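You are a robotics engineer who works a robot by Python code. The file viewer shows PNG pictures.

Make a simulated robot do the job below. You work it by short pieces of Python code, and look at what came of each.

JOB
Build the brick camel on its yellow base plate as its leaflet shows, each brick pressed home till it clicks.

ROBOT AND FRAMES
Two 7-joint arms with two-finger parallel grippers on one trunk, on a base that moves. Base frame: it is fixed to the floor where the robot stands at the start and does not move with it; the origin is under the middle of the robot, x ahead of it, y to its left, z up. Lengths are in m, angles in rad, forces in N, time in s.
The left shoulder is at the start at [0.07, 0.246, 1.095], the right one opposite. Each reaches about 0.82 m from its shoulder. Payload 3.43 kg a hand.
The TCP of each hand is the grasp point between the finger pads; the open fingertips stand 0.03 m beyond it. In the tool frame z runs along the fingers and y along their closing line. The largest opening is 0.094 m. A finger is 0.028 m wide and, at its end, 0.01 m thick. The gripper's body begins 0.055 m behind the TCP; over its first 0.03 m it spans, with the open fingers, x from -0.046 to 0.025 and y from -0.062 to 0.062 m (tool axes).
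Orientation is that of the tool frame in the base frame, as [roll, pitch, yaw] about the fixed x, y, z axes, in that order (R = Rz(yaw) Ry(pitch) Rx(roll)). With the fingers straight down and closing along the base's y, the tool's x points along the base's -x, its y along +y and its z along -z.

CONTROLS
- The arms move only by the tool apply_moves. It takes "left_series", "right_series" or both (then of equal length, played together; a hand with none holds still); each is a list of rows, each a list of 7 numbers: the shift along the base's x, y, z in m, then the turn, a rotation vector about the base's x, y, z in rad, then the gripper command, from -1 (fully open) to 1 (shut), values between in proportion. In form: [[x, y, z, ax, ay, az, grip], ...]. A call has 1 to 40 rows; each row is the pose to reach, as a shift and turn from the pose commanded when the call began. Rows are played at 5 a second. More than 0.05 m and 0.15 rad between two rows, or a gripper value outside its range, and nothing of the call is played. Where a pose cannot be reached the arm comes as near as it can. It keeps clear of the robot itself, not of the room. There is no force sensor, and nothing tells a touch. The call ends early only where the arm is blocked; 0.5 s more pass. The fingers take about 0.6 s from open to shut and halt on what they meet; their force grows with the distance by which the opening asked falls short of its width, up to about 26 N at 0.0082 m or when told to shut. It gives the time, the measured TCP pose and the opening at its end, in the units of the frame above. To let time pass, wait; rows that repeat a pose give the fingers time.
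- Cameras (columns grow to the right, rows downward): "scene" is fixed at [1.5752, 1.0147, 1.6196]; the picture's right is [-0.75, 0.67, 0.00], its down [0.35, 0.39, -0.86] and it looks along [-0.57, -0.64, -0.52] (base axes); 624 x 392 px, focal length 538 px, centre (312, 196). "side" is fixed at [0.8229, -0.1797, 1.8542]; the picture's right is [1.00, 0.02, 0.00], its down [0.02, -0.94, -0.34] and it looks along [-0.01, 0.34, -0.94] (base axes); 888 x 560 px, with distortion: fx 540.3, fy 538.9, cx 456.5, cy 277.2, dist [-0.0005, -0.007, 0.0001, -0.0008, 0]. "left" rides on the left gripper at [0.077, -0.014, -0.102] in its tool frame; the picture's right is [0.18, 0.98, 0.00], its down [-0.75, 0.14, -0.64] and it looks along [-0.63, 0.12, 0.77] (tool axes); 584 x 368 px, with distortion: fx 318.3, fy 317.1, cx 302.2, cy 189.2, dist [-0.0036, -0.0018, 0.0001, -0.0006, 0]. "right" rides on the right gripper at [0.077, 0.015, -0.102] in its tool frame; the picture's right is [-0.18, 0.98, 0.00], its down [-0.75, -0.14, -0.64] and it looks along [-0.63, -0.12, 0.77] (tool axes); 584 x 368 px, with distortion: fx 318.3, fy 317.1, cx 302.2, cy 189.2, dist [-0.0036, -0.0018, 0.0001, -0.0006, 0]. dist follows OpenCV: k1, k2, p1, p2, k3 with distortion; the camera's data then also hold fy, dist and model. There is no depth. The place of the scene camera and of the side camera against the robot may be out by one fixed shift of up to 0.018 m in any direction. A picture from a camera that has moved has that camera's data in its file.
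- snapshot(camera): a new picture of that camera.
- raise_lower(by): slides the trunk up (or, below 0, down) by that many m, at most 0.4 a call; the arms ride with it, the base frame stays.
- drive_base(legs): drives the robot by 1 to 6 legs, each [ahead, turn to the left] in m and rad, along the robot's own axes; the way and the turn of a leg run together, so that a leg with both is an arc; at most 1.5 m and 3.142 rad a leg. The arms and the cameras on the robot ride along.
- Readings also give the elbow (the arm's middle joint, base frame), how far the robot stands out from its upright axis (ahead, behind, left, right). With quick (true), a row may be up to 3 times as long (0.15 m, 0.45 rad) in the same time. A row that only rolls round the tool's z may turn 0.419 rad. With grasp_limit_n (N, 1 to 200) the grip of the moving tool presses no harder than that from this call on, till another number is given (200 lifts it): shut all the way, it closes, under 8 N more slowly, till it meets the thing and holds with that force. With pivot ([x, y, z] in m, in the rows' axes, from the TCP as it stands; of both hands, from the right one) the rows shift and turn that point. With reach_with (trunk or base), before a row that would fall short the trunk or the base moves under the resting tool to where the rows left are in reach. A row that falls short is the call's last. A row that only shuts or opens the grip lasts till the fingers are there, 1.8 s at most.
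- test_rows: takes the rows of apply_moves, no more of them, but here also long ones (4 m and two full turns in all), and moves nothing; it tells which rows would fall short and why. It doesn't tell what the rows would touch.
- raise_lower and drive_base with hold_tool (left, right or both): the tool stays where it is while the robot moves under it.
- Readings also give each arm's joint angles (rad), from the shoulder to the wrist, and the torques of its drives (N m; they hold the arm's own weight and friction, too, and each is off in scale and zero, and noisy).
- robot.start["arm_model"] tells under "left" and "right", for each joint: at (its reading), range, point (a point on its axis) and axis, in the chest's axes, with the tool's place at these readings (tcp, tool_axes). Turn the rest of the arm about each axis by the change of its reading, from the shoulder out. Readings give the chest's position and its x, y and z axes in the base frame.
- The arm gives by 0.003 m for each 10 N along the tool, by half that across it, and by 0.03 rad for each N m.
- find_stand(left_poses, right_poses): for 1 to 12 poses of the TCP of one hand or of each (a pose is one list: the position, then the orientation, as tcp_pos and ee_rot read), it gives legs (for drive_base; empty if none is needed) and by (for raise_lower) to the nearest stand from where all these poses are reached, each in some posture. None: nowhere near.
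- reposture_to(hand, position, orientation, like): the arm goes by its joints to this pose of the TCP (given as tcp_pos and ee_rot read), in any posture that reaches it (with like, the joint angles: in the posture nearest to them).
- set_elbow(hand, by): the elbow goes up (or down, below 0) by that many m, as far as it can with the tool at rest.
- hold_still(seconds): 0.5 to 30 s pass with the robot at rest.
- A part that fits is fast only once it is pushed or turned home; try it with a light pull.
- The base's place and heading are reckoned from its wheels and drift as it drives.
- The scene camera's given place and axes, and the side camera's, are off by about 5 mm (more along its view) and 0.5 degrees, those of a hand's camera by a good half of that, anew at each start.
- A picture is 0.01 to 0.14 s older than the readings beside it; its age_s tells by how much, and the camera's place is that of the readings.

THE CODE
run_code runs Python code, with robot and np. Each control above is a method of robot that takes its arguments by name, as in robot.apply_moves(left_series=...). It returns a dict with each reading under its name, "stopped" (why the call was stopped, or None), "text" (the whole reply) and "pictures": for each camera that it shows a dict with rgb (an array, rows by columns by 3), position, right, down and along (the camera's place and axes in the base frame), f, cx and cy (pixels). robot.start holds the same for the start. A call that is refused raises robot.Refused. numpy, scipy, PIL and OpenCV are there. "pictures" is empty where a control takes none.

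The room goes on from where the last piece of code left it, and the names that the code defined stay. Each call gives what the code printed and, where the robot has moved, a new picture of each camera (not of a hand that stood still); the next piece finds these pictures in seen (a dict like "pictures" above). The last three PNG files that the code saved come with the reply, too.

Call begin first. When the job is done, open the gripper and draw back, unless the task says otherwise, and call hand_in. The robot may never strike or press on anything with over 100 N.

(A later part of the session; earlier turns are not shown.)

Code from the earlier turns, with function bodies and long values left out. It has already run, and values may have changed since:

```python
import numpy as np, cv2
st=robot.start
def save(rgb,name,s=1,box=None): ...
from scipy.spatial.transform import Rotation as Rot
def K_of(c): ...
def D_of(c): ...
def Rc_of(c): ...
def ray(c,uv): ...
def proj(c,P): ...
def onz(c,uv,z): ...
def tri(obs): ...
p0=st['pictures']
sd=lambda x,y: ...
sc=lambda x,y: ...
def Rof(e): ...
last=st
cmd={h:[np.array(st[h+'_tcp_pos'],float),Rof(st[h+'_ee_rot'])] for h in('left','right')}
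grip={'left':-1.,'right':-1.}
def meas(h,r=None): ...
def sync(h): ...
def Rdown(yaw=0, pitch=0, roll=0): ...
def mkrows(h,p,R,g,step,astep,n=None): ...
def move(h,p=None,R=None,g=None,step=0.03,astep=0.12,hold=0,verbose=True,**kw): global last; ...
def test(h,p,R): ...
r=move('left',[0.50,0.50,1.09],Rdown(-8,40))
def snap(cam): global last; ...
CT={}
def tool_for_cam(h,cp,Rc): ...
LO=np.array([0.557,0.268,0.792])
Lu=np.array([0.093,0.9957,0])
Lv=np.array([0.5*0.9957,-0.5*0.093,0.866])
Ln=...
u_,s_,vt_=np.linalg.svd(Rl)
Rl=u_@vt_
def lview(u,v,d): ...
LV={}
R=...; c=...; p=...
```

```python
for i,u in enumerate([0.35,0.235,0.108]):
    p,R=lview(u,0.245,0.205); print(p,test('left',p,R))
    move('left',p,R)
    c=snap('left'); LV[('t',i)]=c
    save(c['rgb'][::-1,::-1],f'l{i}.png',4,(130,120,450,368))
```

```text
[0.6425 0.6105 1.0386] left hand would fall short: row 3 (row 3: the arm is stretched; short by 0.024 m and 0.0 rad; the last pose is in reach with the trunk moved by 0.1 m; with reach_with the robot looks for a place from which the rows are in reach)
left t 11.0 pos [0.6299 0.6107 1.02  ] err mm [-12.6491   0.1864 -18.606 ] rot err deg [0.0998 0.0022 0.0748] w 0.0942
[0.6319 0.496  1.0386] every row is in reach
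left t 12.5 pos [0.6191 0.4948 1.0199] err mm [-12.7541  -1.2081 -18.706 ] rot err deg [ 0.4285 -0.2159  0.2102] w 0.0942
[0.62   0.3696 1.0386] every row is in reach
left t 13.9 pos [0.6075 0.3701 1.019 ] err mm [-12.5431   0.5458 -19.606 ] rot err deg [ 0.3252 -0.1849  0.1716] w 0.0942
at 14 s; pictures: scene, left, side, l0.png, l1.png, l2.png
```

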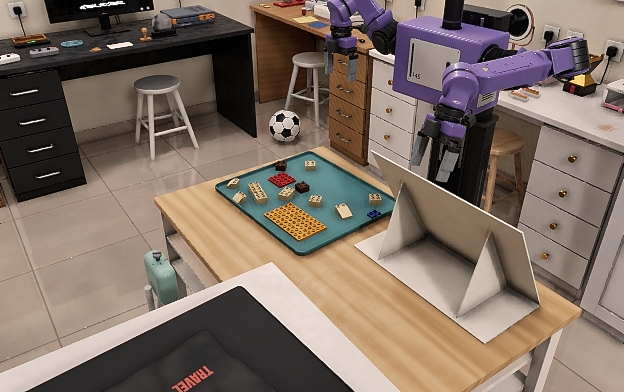

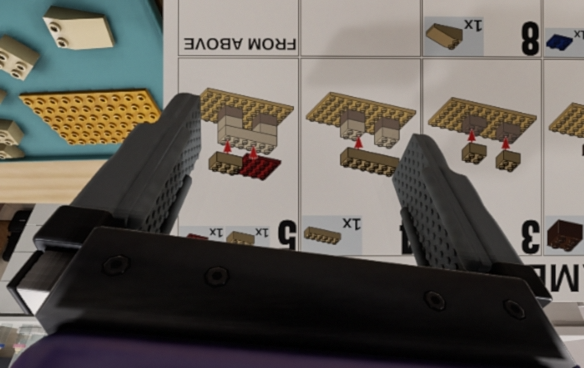

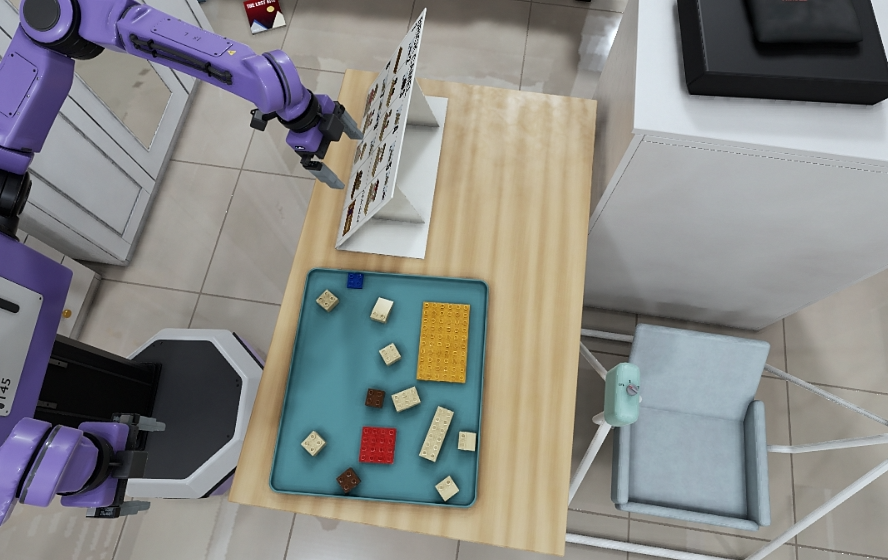

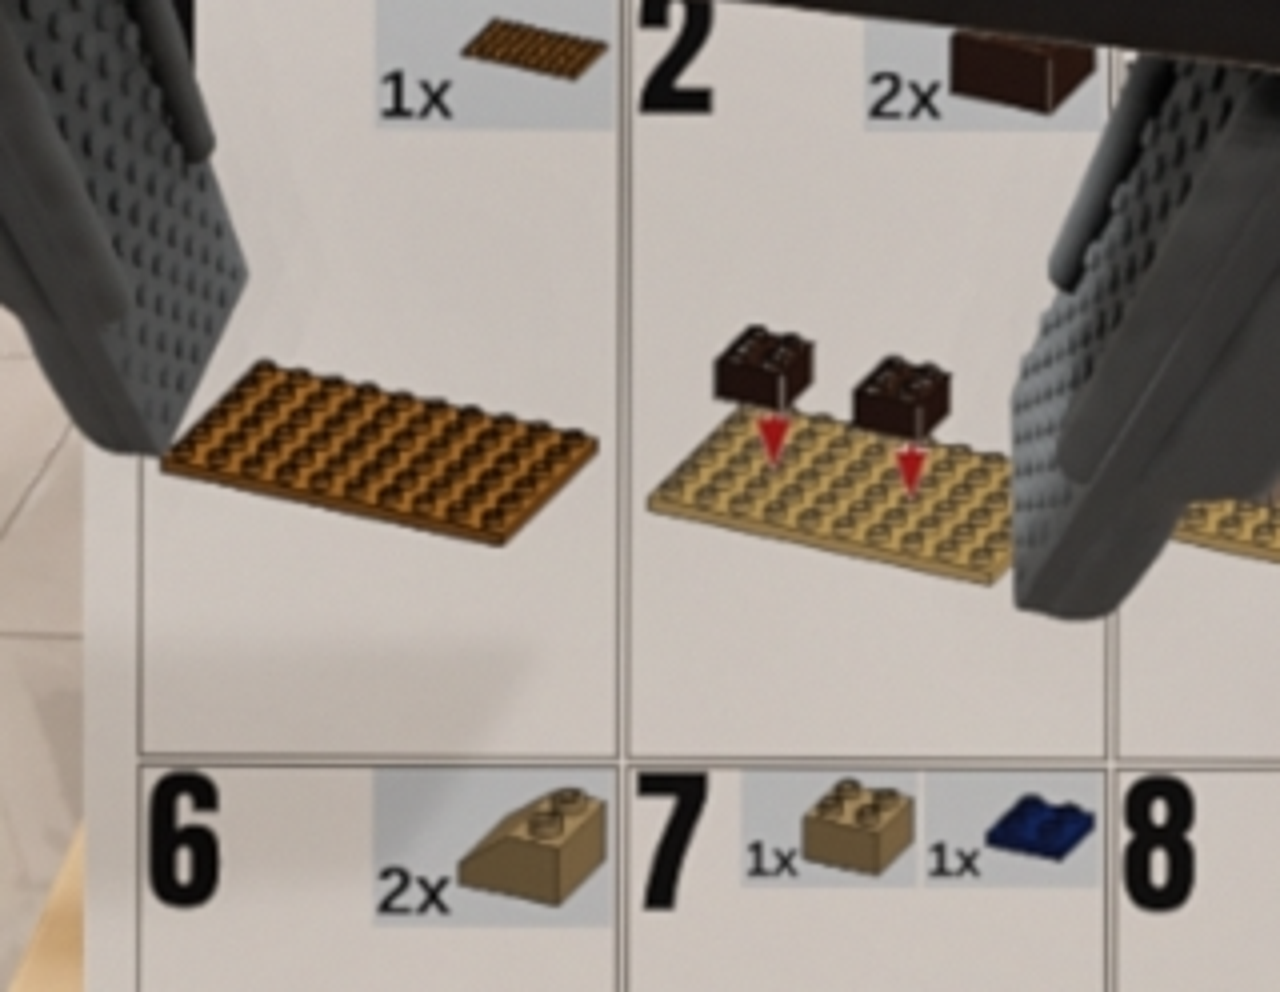

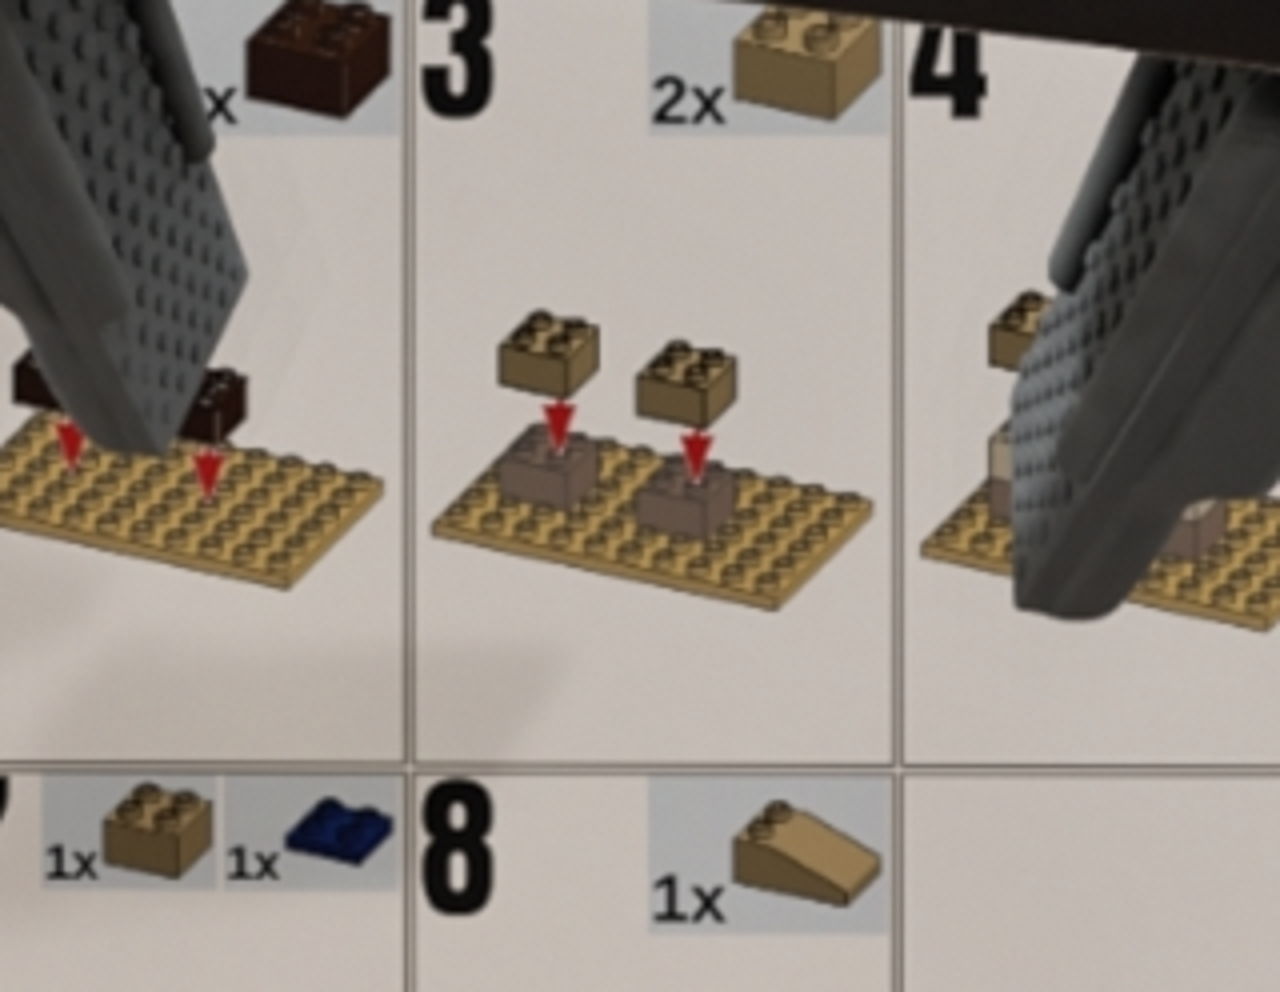

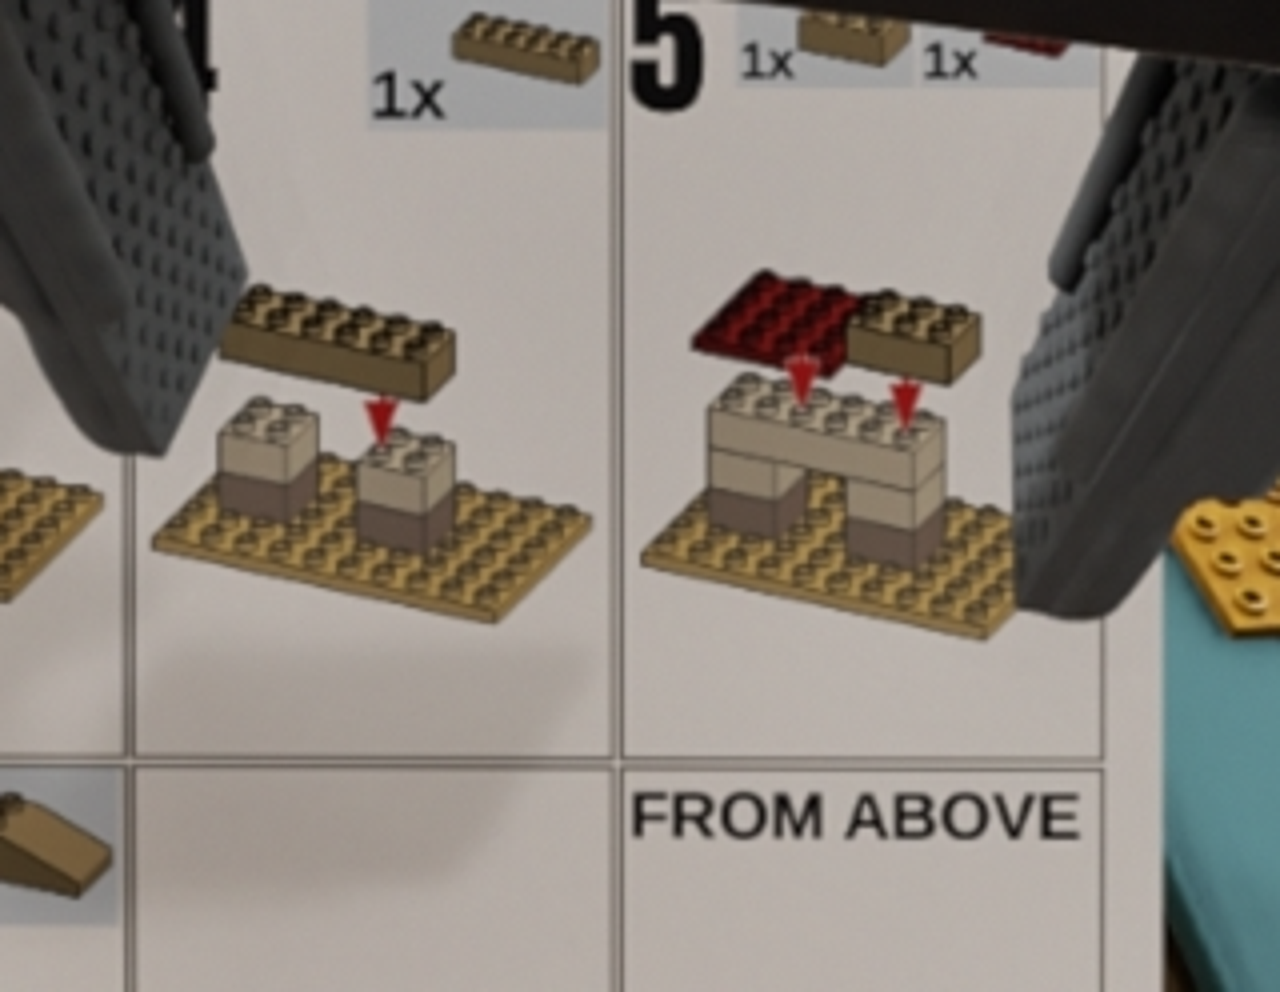

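```python
print(last['text'])
sync('left')
move('left',[0.45,0.30,1.10],Rdown(0,10))
for uv in [(346,70),(230,500),(564,555),(597,101)]: print(onz(p0['side'],uv,0.79))
for z in (0.15,0.25,0.35):
    print(z,[onz(p0['side'],uv,z)[:2] for uv in [(262,370),(224,329),(160,329),(200,497)]])
parts0={'blue':sd(381,122),'tanA':sd(270,198),'slope3':sd(487,240),'tanB':sd(520,415),'brownA':sd(460,590),'b23':sd(585,595),'b26':sd(706,735),'slopeA':sd(828,763),'slopeB':sd(748,952),'red':sd(471,779),'tanC':sd(213,773),'brownB':sd(353,920)}
for k,v in parts0.items(): print(k,onz(p0['side'],v,0.80 if k in('red','blue') else 0.812))
save(p0['right']['rgb'][::-1,::-1],'a.png',2)
```

```text
time_s: 13.9
left_tcp_pos: [0.6075, 0.3701, 1.019]
left_ee_rot: [3.068, 0.345, 2.851]
left_width: 0.0942
left_joint angles: [2.356, 0.934, 0.77, 1.494, -0.848, -1.361, 0.492]
left_joint torques: [12.42, -6.36, 9.0, -3.73, -0.01, 0.11, -0.14]
left_elbow: [0.2177, 0.4685, 1.2104]
right_tcp_pos: [0.3917, -0.1657, 1.07]
right_ee_rot: [3.14, -0.001, -3.14]
right_width: 0.0942
right_joint angles: [2.838, 0.653, 0.707, 2.077, -0.243, -1.585, 1.342]
right_joint torques: [9.66, -2.37, 5.4, -5.65, -0.11, 0.02, 0.02]
right_elbow: [0.1645, -0.4058, 1.3157]
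left joints allow a turn about the tool's z of: [3.665, -3.665]
trunk travel left (down, up): [-0.675, 0.165]
robot x, y, heading: [-0.0016, -0.0014, -0.004]
stands out: [0.644, 0.272, 0.542, 0.484]
chest position: [0.0021, -0.0003, 1.0943]
chest axes: [[1.0, 0.0, -0.0002], [0.0, 1.0, 0.0003], [0.0002, -0.0003, 1.0]]
left t 15.8 pos [0.447  0.2996 1.0995] err mm [-3.  -0.4 -0.5] rot err deg [-0.4286 -0.1406 -0.2819] w 0.0942
[0.5344 0.7468 0.79  ]
[ 0.4114 -0.2304  0.79  ]
[ 1.0156 -0.3087  0.79  ]
[1.1416 0.6673 0.79  ]
0.15 [array([0.2025, 0.1212]), array([0.06 , 0.252]), array([-0.1477,  0.2478]), array([ 0.0749, -0.2546])]
0.25 [array([0.2389, 0.1035]), array([0.1048, 0.2267]), array([-0.0908,  0.2227]), array([ 0.1188, -0.2502])]
0.35 [array([0.2753, 0.0859]), array([0.1495, 0.2013]), array([-0.0338,  0.1976]), array([ 0.1627, -0.2458])]
blue [0.6054 0.1962 0.8   ]
tanA [0.5553 0.1499 0.812 ]
slope3 [0.6665 0.1299 0.812 ]
tanB [0.6886 0.0411 0.812 ]
brownA [ 0.6655 -0.0438  0.812 ]
b23 [ 0.7249 -0.0449  0.812 ]
b26 [ 0.7844 -0.1079  0.812 ]
slopeA [ 0.8412 -0.1193  0.812 ]
slopeB [ 0.8064 -0.2016  0.812 ]
red [ 0.6751 -0.129   0.8   ]
tanC [ 0.5576 -0.1293  0.812 ]
brownB [ 0.6278 -0.1916  0.812 ]
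at 16 s; pictures: scene, left, side, a.png
```

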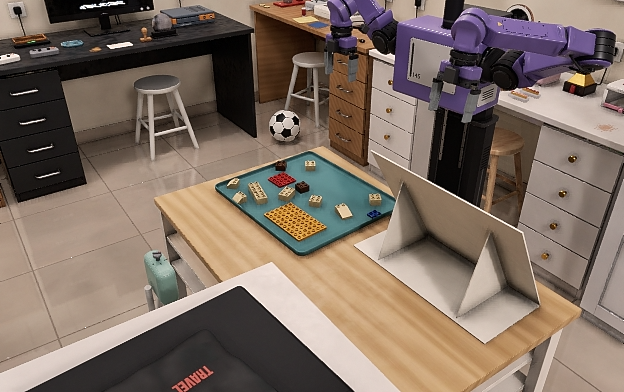

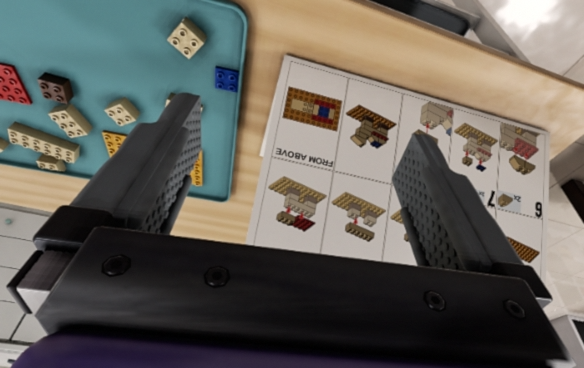

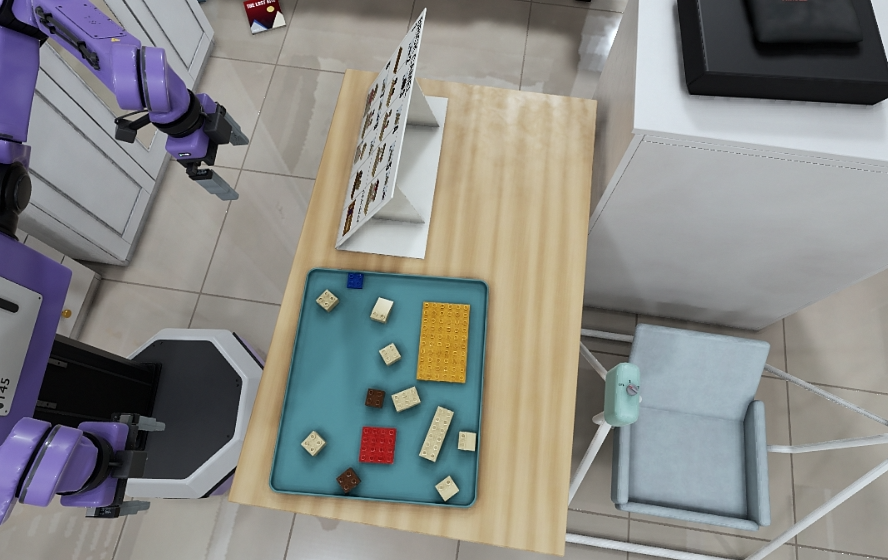

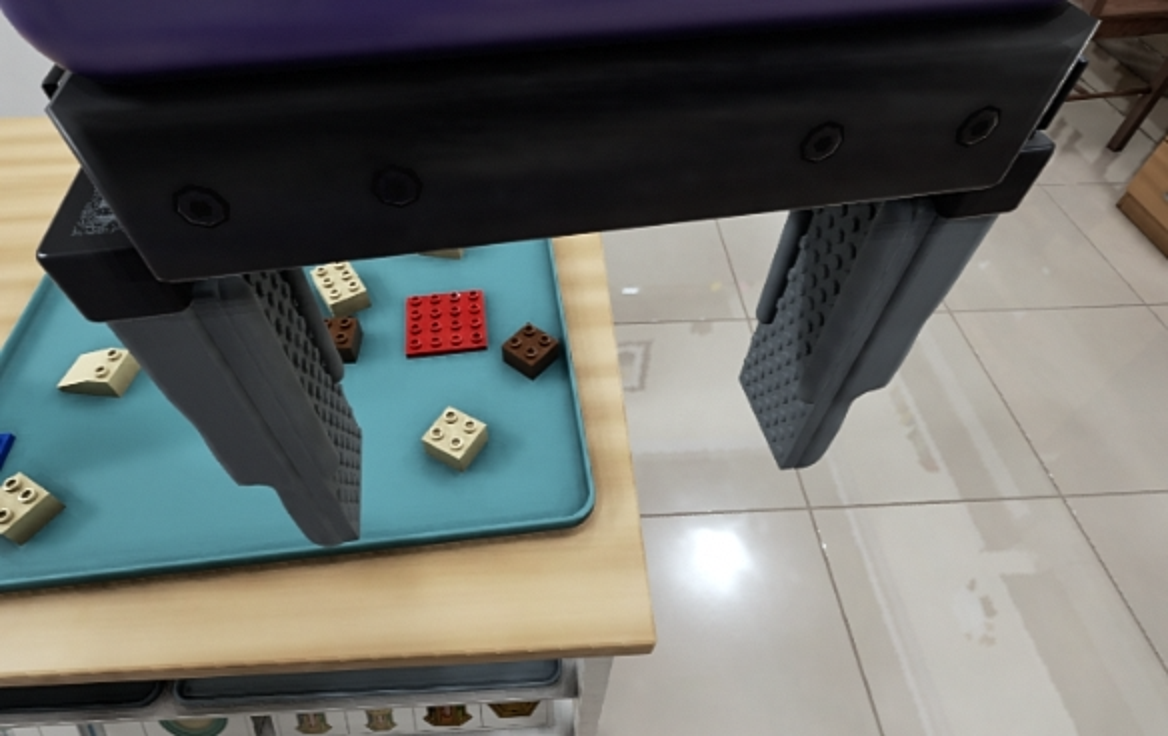

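```python
sync('left')
move('left',[0.33,0.28,1.08],Rdown(0,0))
r=robot.drive_base(legs=[[0.115,0],[0,0.70]]); last=r
print(r['text'])
sync('left');sync('right')
```

```text
left t 17.5 pos [0.3328 0.2786 1.0821] err mm [ 2.8 -1.4  2.1] rot err deg [0.1484 0.1148 0.1484] w 0.0942
time_s: 20.7
left_tcp_pos: [0.2076, 0.4243, 1.0815]
left_ee_rot: [3.138, -0.002, -2.478]
left_width: 0.0942
left_joint angles: [2.707, 1.328, 1.0, 2.271, -0.182, -2.313, 1.791]
left_joint torques: [6.08, -7.01, 6.74, -3.6, 0.11, 0.0, -0.07]
left_elbow: [-0.1055, 0.4856, 1.1738]
right_tcp_pos: [0.5273, 0.1083, 1.0693]
right_ee_rot: [3.141, 0.0, -2.479]
right_width: 0.0942
right_joint angles: [2.838, 0.651, 0.705, 2.077, -0.243, -1.583, 1.342]
right_joint torques: [9.63, -1.67, 5.41, -5.42, -0.06, 0.03, 0.01]
right_elbow: [0.4959, -0.221, 1.3188]
trunk travel left (down, up): [-0.674, 0.166]
robot x, y, heading: [0.1131, 0.0021, 0.659]
stands out: [0.446, 0.272, 0.593, 0.484]
chest position: [0.1168, -0.0004, 1.0942]
chest axes: [[0.79, 0.6132, -0.0003], [-0.6132, 0.79, 0.0003], [0.0004, -0.0001, 1.0]]
at 21 s; pictures: scene, right, left, side
```

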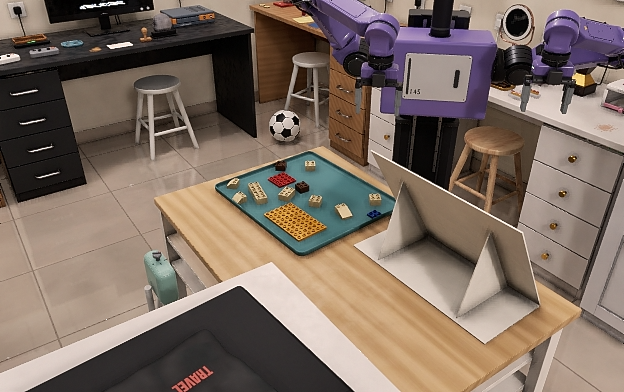

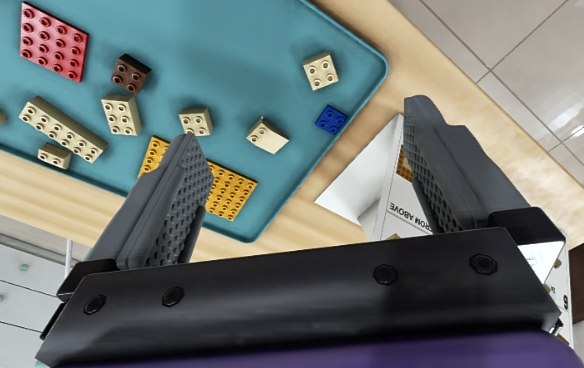

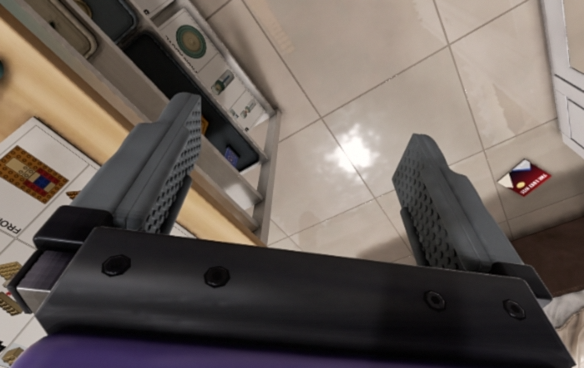

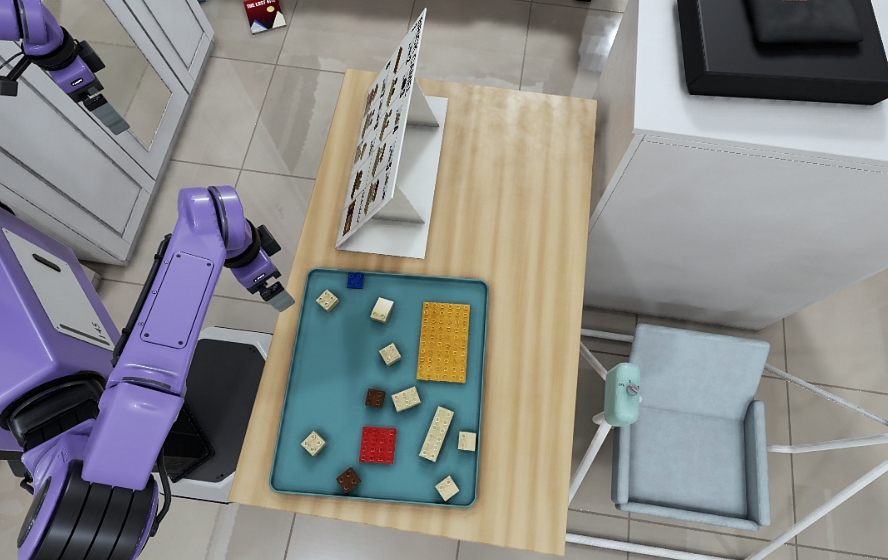

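```python
def move(h,p=None,R=None,g=None,step=0.03,astep=0.12,hold=0,verbose=True,check=True,**kw):
    global last
    p=cmd[h][0].copy() if p is None else np.array(p,float)
    R=cmd[h][1].copy() if R is None else R
    g=grip[h] if g is None else g
    rows=mkrows(h,p,R,g,step,astep)
    rows+= [rows[-1]]*hold
    assert len(rows)<=40,len(rows)
    if check:
        t=robot.test_rows(**{h+'_series':rows})['text']
        if 'every row is in reach' not in t: raise RuntimeError(t)
    r=robot.apply_moves(**{h+'_series':rows},**kw); last=r; grip[h]=g
    cmd[h]=[p,R]
    mp,mR=meas(h)
    if r['stopped'] or 'short' in r['text']:
        print('STOPPED/SHORT',r['stopped'],r['text'][:400]); sync(h)
    if verbose: print(h,'t',r['time_s'],'pos',mp,'err mm',np.round((mp-p)*1000,1),'rot err deg',np.round(np.degrees(Rot.from_matrix(mR@R.T).as_rotvec()),2),'w',r[h+'_width'])
    return r
def shot(h='right'):
    r=robot.snapshot(camera=h)
    c=dict(r['pictures'][h])
    c['reading']={k:v for k,v in r.items() if k not in('pictures','text')}
    return c
move('right',[0.70,0.03,0.98],Rdown(60))
move('right',[0.79,0.07,0.90],Rdown(87))
print(last['text'])
c=shot(); print(c['reading'])
save(c['rgb'][::-1,::-1],'a.png',2.5)
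```

```text
right t 22.8 pos [0.7005 0.0308 0.9798] err mm [ 0.5  0.8 -0.2] rot err deg [ 0.13  0.23 -0.32] w 0.0942
right t 24.5 pos [0.7872 0.07   0.9017] err mm [-2.8  0.   1.7] rot err deg [ 0.3   0.25 -0.16] w 0.0942
time_s: 24.5
left_tcp_pos: [0.2088, 0.4244, 1.0825]
left_ee_rot: [3.138, -0.002, -2.478]
left_width: 0.0942
left_joint angles: [2.709, 1.328, 1.0, 2.271, -0.178, -2.314, 1.791]
left_joint torques: [5.95, -7.15, 6.73, -3.32, 0.04, 0.09, -0.09]
left_elbow: [-0.1049, 0.4888, 1.1673]
right_tcp_pos: [0.7872, 0.07, 0.9017]
right_ee_rot: [3.137, 0.005, -1.626]
right_width: 0.0942
right_joint angles: [2.065, 0.848, 0.819, 1.398, -0.728, -1.524, -0.044]
right_joint torques: [16.3, -3.0, 7.57, -2.66, -0.15, 0.09, 0.08]
right_elbow: [0.6, -0.1941, 1.1705]
right joints allow a turn about the tool's z of: [4.014, -3.142]
trunk travel left (down, up): [-0.674, 0.166]
robot x, y, heading: [0.1131, 0.0021, 0.659]
stands out: [0.635, 0.272, 0.593, 0.525]
chest position: [0.1166, -0.0007, 1.0932]
chest axes: [[0.7903, 0.6128, 0.0002], [-0.6128, 0.7903, 0.0], [-0.0001, -0.0001, 1.0]]
{'stopped': None, 'taken': ''}
at 25 s; pictures: scene, right, side, a.png
```

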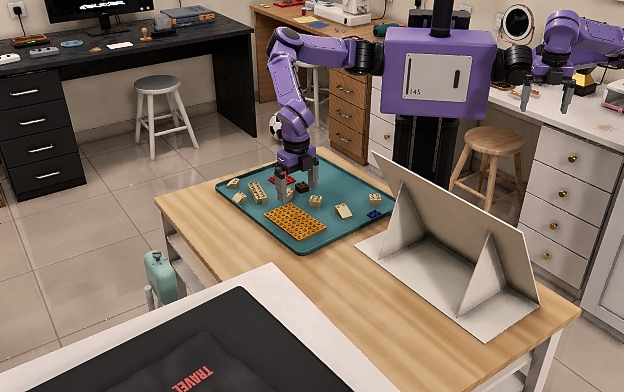

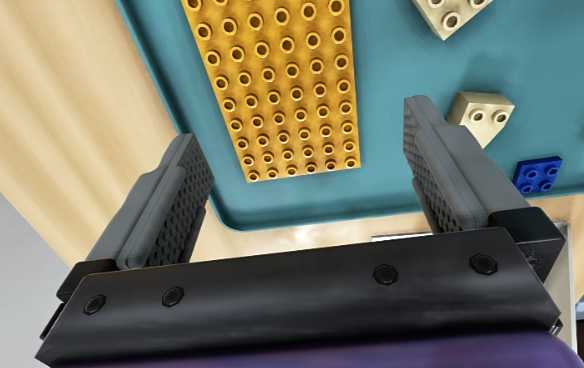

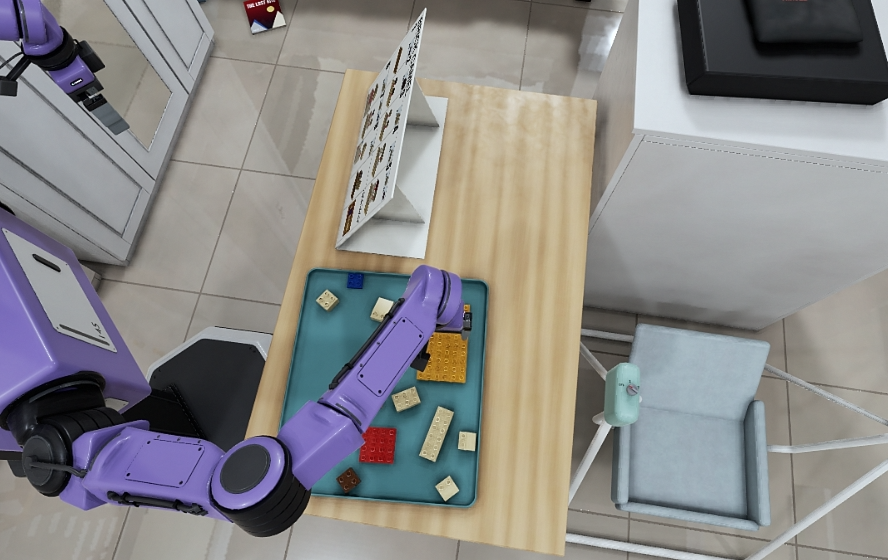

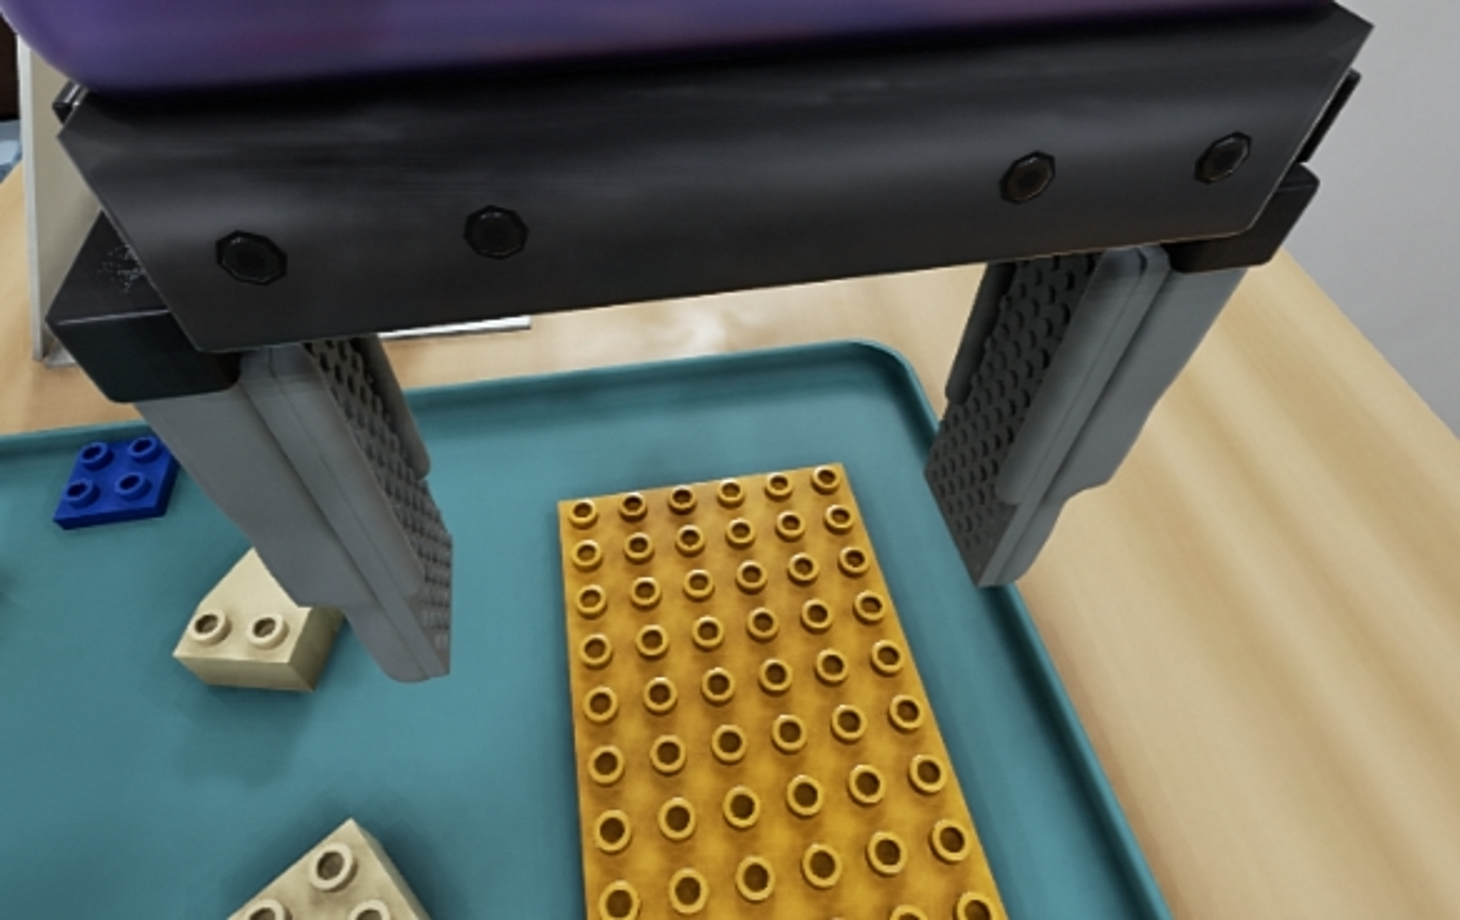

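```python
def still(t=0.7):
    global last
    last=robot.hold_still(seconds=t); return last
for i in range(4):
    still(0.5); p,R=meas('right'); c=shot()
    print((p-cmd['right'][0])*1000,np.degrees(Rot.from_matrix(R@cmd['right'][1].T).as_rotvec()),c['position'],R.T@(c['position']-p),c['age_s'])
def view(h='right',t=0.7):
    still(t); c=shot(h); c['tcp']=meas(h); c['cmd']=[cmd[h][0].copy(),cmd[h][1].copy()]; c['w']=last[h+'_width']; c['q']=np.array(last[h+'_joint angles']); c['tau']=np.array(last[h+'_joint torques']); return c
def look_pose(tgt,yaw,pitch,roll,d,px=(305,110),h='right'):
    R=Rdown(yaw,pitch,roll); t,Rt=CT[h]
    v=np.array([(px[0]-302.2)/318.3,(px[1]-189.2)/317.1,1]);v/=np.linalg.norm(v)
    cp=np.array(tgt)-R@Rt@v*d
    return cp-R@t,R
PC=np.array([0.795,0.07,0.80])
plan=[(87,0,0,0.24),(87,-20,0,0.23),(87,20,0,0.24),(60,0,15,0.24),(110,0,-12,0.25),(130,10,0,0.24),(30,0,0,0.24),(0,-15,0,0.24),(0,15,0,0.23),(-35,5,0,0.24),(45,-10,-15,0.3)]
for a in plan:
    p,R=look_pose(PC,*a); print(a,p,test('right',p,R)[:150])
```

```text
[-2.7  0.2  1.7] [ 0.294   0.1329 -0.1626] [ 0.771  -0.0071  1.0019] [ 0.0776  0.0123 -0.1006] 0.048
[-2.6  0.2  1.7] [ 0.294   0.1329 -0.1626] [ 0.7711 -0.0071  1.0019] [ 0.0776  0.0123 -0.1006] 0.024
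[-2.6  0.2  1.6] [ 0.294   0.1329 -0.1626] [ 0.7711 -0.0071  1.0019] [ 0.0776  0.0123 -0.1007] 0.034
[-2.6  0.2  1.6] [ 0.294   0.1329 -0.1626] [ 0.7711 -0.0071  1.0019] [ 0.0776  0.0123 -0.1007] 0.044
(87, 0, 0, 0.24) [0.7911 0.0444 0.9151] every row is in reach
(87, -20, 0, 0.23) [0.794  0.0861 0.907 ] every row is in reach
(87, 20, 0, 0.24) [0.7891 0.0066 0.8993] every row is in reach
(60, 0, 15, 0.24) [0.8058 0.034  0.9118] every row is in reach
(110, 0, -12, 0.25) [0.7781 0.0318 0.9207] every row is in reach
(130, 10, 0, 0.24) [0.8222 0.0336 0.9088] every row is in reach
(30, 0, 0, 0.24) [0.7714 0.0593 0.9151] every row is in reach
(0, -15, 0, 0.24) [0.7999 0.0725 0.9178] every row is in reach
(0, 15, 0, 0.23) [0.7468 0.0718 0.8969] every row is in reach
(-35, 5, 0, 0.24) [0.7672 0.0926 0.9124] every row is in reach
(45, -10, -15, 0.3) [0.7432 0.0895 0.968 ] every row is in reach
at 27 s; pictures: scene, side
```

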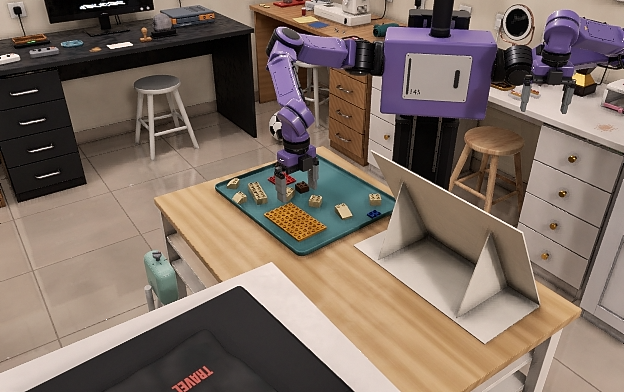

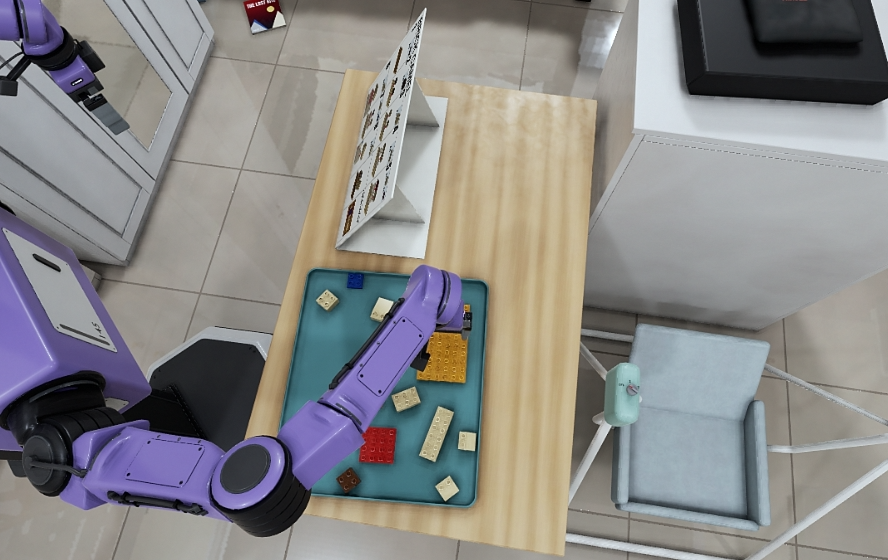

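```python
CAL=[view()]
for a in plan:
    p,R=look_pose(PC,*a); move('right',p,R); CAL.append(view())
def mosaic(ims,n,name,s=1):
    h,w=ims[0].shape[:2]; m=np.zeros((h*((len(ims)+n-1)//n),w*n,3),np.uint8)
    for i,im in enumerate(ims): m[(i//n)*h:(i//n+1)*h,(i%n)*w:(i%n+1)*w]=im
    save(m,name,s)
mosaic([c['rgb'] for c in CAL],3,'a.png')
for c in CAL:
    p,R=c['cmd']; print(R.T@(c['position']-p)*1000,np.degrees(Rot.from_matrix(R.T@Rc_of(c)@CT['right'][1].T).as_rotvec()))
```

```text
right t 28.1 pos [0.791  0.0446 0.9161] err mm [-0.1  0.2  1. ] rot err deg [ 0.29  0.13 -0.16] w 0.0942
right t 30.0 pos [0.7947 0.0862 0.9071] err mm [0.7 0.1 0.1] rot err deg [-0.05  0.03 -0.17] w 0.0942
right t 32.5 pos [0.7898 0.0067 0.9007] err mm [0.7 0.1 1.4] rot err deg [-0.01 -0.03 -0.06] w 0.0942
right t 35.0 pos [0.801  0.0345 0.9131] err mm [-4.8  0.5  1.3] rot err deg [ 0.15  0.03 -0.26] w 0.0942
right t 37.9 pos [0.7776 0.0308 0.9226] err mm [-0.5 -1.   1.9] rot err deg [-0.11  0.13 -0.19] w 0.0942
right t 39.9 pos [0.8212 0.0331 0.9089] err mm [-1.  -0.5  0.1] rot err deg [ 0.3   0.13 -0.15] w 0.0942
right t 44.0 pos [0.7729 0.0584 0.915 ] err mm [ 1.5 -0.9 -0.1] rot err deg [-0.1  -0.12 -0.17] w 0.0942
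right t 46.2 pos [0.7992 0.0722 0.9185] err mm [-0.7 -0.3  0.7] rot err deg [ 0.14 -0.1   0.05] w 0.0942
right t 48.4 pos [0.7461 0.0731 0.8969] err mm [-0.7  1.3  0. ] rot err deg [-0.09 -0.07 -0.06] w 0.0942
right t 50.7 pos [0.7657 0.0939 0.9126] err mm [-1.5  1.3  0.2] rot err deg [-0.15 -0.16 -0.1 ] w 0.0942
right t 54.5 pos [0.7422 0.0891 0.9688] err mm [-1.  -0.4  0.8] rot err deg [ 0.15 -0.13  0.12] w 0.0942
[  77.9835   14.839  -101.9   ] [-0.2159 -0.3482  0.0774]
[  78.992    15.7069 -100.8233] [-0.1478 -0.4228  0.1202]
[  76.9743   14.1845 -101.1358] [-0.1055 -0.0701  0.0631]
[  77.411    14.3028 -103.4015] [0.1117 0.0565 0.0569]
[  79.5101   17.1395 -100.4764] [-0.0247 -0.3319  0.0664]
[  77.529    14.2364 -102.3117] [-0.1696 -0.0018  0.1215]
[  76.8835   16.49   -101.4446] [ 0.1722 -0.2822  0.2417]
[  77.5214   12.8979 -100.8233] [ 0.0387 -0.2056 -0.0825]
[  77.8395   13.8666 -100.959 ] [-0.2434 -0.2609 -0.1883]
[  77.8805   13.7965 -101.4129] [-0.0034 -0.0215  0.0703]
[  78.991    14.6779 -101.3807] [-0.1033 -0.34   -0.0318]
[  78.054    14.3155 -101.4181] [-0.0857 -0.2165 -0.0363]
at 55 s; pictures: scene, right, side, a.png
```

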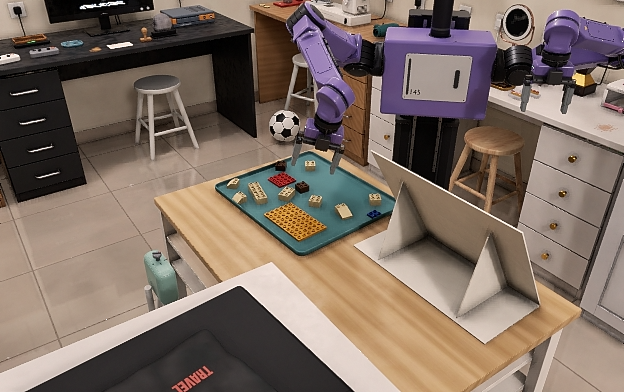

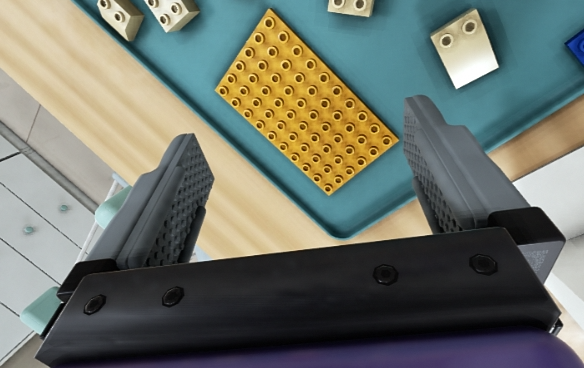

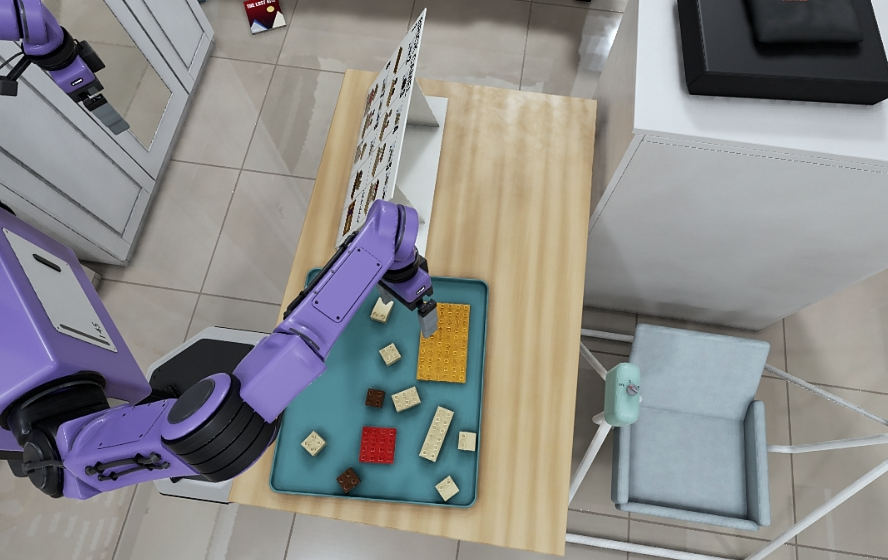

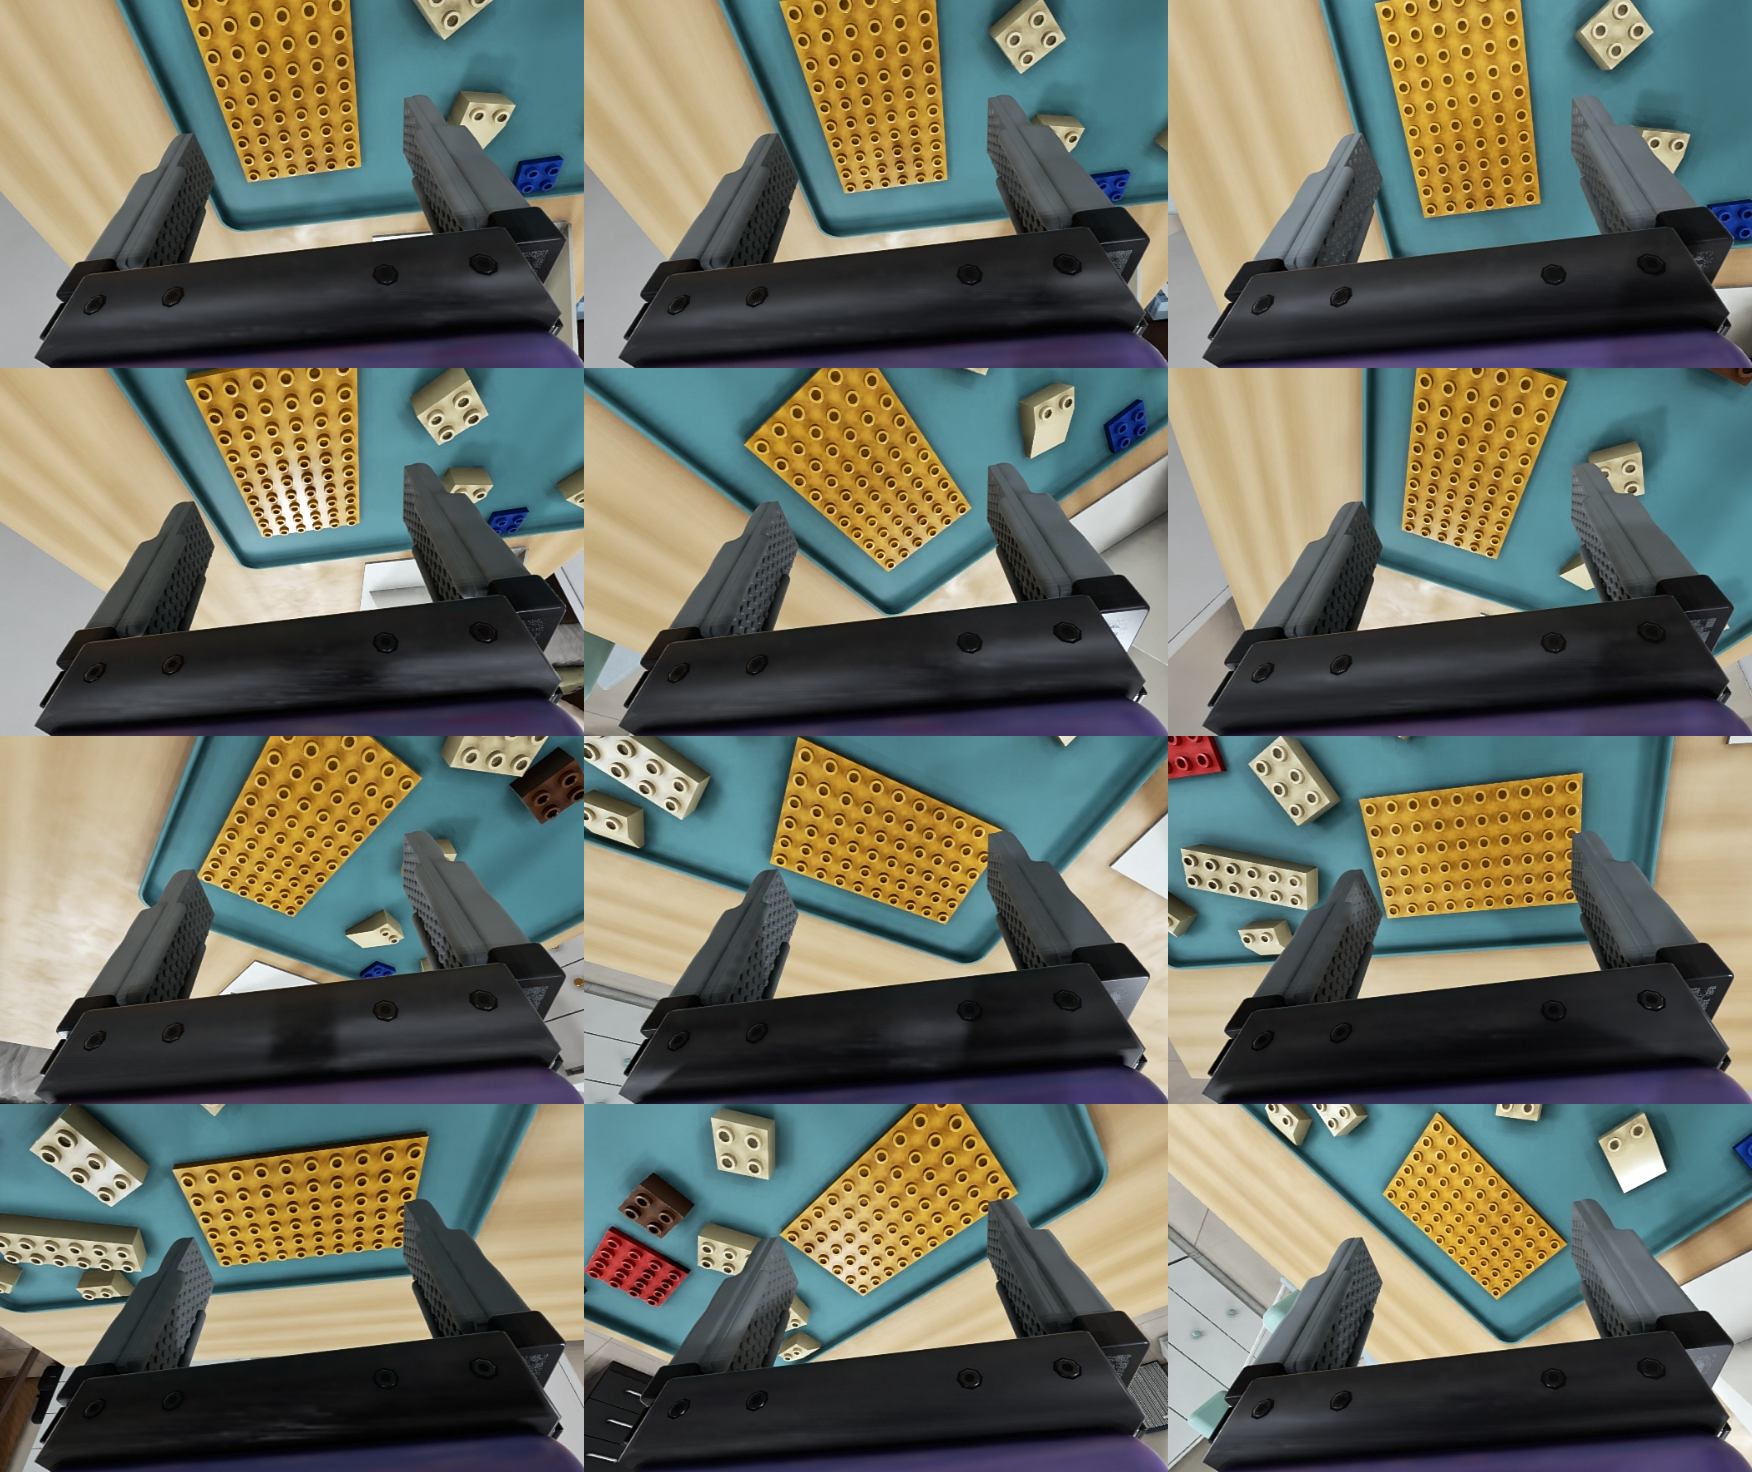

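```python
from scipy.optimize import least_squares
from scipy.ndimage import map_coordinates, gaussian_filter
c=CAL[11]
cor=np.array([onz(c,uv,0.799) for uv in [(269,8),(215,90),(329,196),(399,141)]]);print(cor,cor.mean(0))
def T(R=np.eye(3),p=(0,0,0)):
    M=np.eye(4);M[:3,:3]=R;M[:3,3]=p;return M
def Tv(v): return T(Rot.from_rotvec(v[3:6]).as_matrix(),v[:3])
def vT(M): return np.r_[M[:3,3],Rot.from_matrix(M[:3,:3]).as_rotvec()]
def Rz(d): return Rot.from_euler('z',d,degrees=True).as_matrix()
inv=np.linalg.inv
def Tcam(c): return T(Rc_of(c),c['position'])
def ap(M,P): return np.asarray(P,float)@M[:3,:3].T+M[:3,3]
def pj(c,Q):
    Q=np.asarray(Q,float); x=Q[...,0]/Q[...,2];y=Q[...,1]/Q[...,2];k1,k2,p1,p2,k3=D_of(c)
    r2=x*x+y*y;s=1+k1*r2+k2*r2*r2
    xd=x*s+2*p1*x*y+p2*(r2+2*x*x);yd=y*s+p1*(r2+2*y*y)+2*p2*x*y
    return np.stack([c['f']*xd+c['cx'],c.get('fy',c['f'])*yd+c['cy']],-1)
def samp(img,uv):
    return cv2.remap(img,uv[...,0].astype(np.float32),uv[...,1].astype(np.float32),cv2.INTER_CUBIC,borderMode=cv2.BORDER_CONSTANT)
def rectify(c,Tco,z,xr,yr,res):
    xs=np.arange(xr[0],xr[1]+1e-9,res);ys=np.arange(yr[1],yr[0]-1e-9,-res)
    X,Y=np.meshgrid(xs,ys);P=np.stack([X,Y,np.full_like(X,z)],-1)
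    return samp(c['rgb'],pj(c,ap(Tco,P)))
d=(cor[2]+cor[3]-cor[0]-cor[1]); yaw=np.degrees(np.arctan2(d[1],d[0]));print(yaw)
Twp0=T(Rz(yaw),cor.mean(0))
ims=[rectify(CAL[i],inv(Tcam(CAL[i]))@Twp0,0.0035,(-.09,.09),(-.056,.056),0.0002) for i in(1,2,7,8)]
mosaic(ims,2,'a.png')
```

```text
[[ 0.749  -0.0029  0.799 ]
 [ 0.8414 -0.009   0.799 ]
 [ 0.8529  0.1462  0.799 ]
 [ 0.7602  0.1523  0.799 ]] [0.8009 0.0717 0.799 ]
85.83638869059216
at 55 s; pictures: a.png
```

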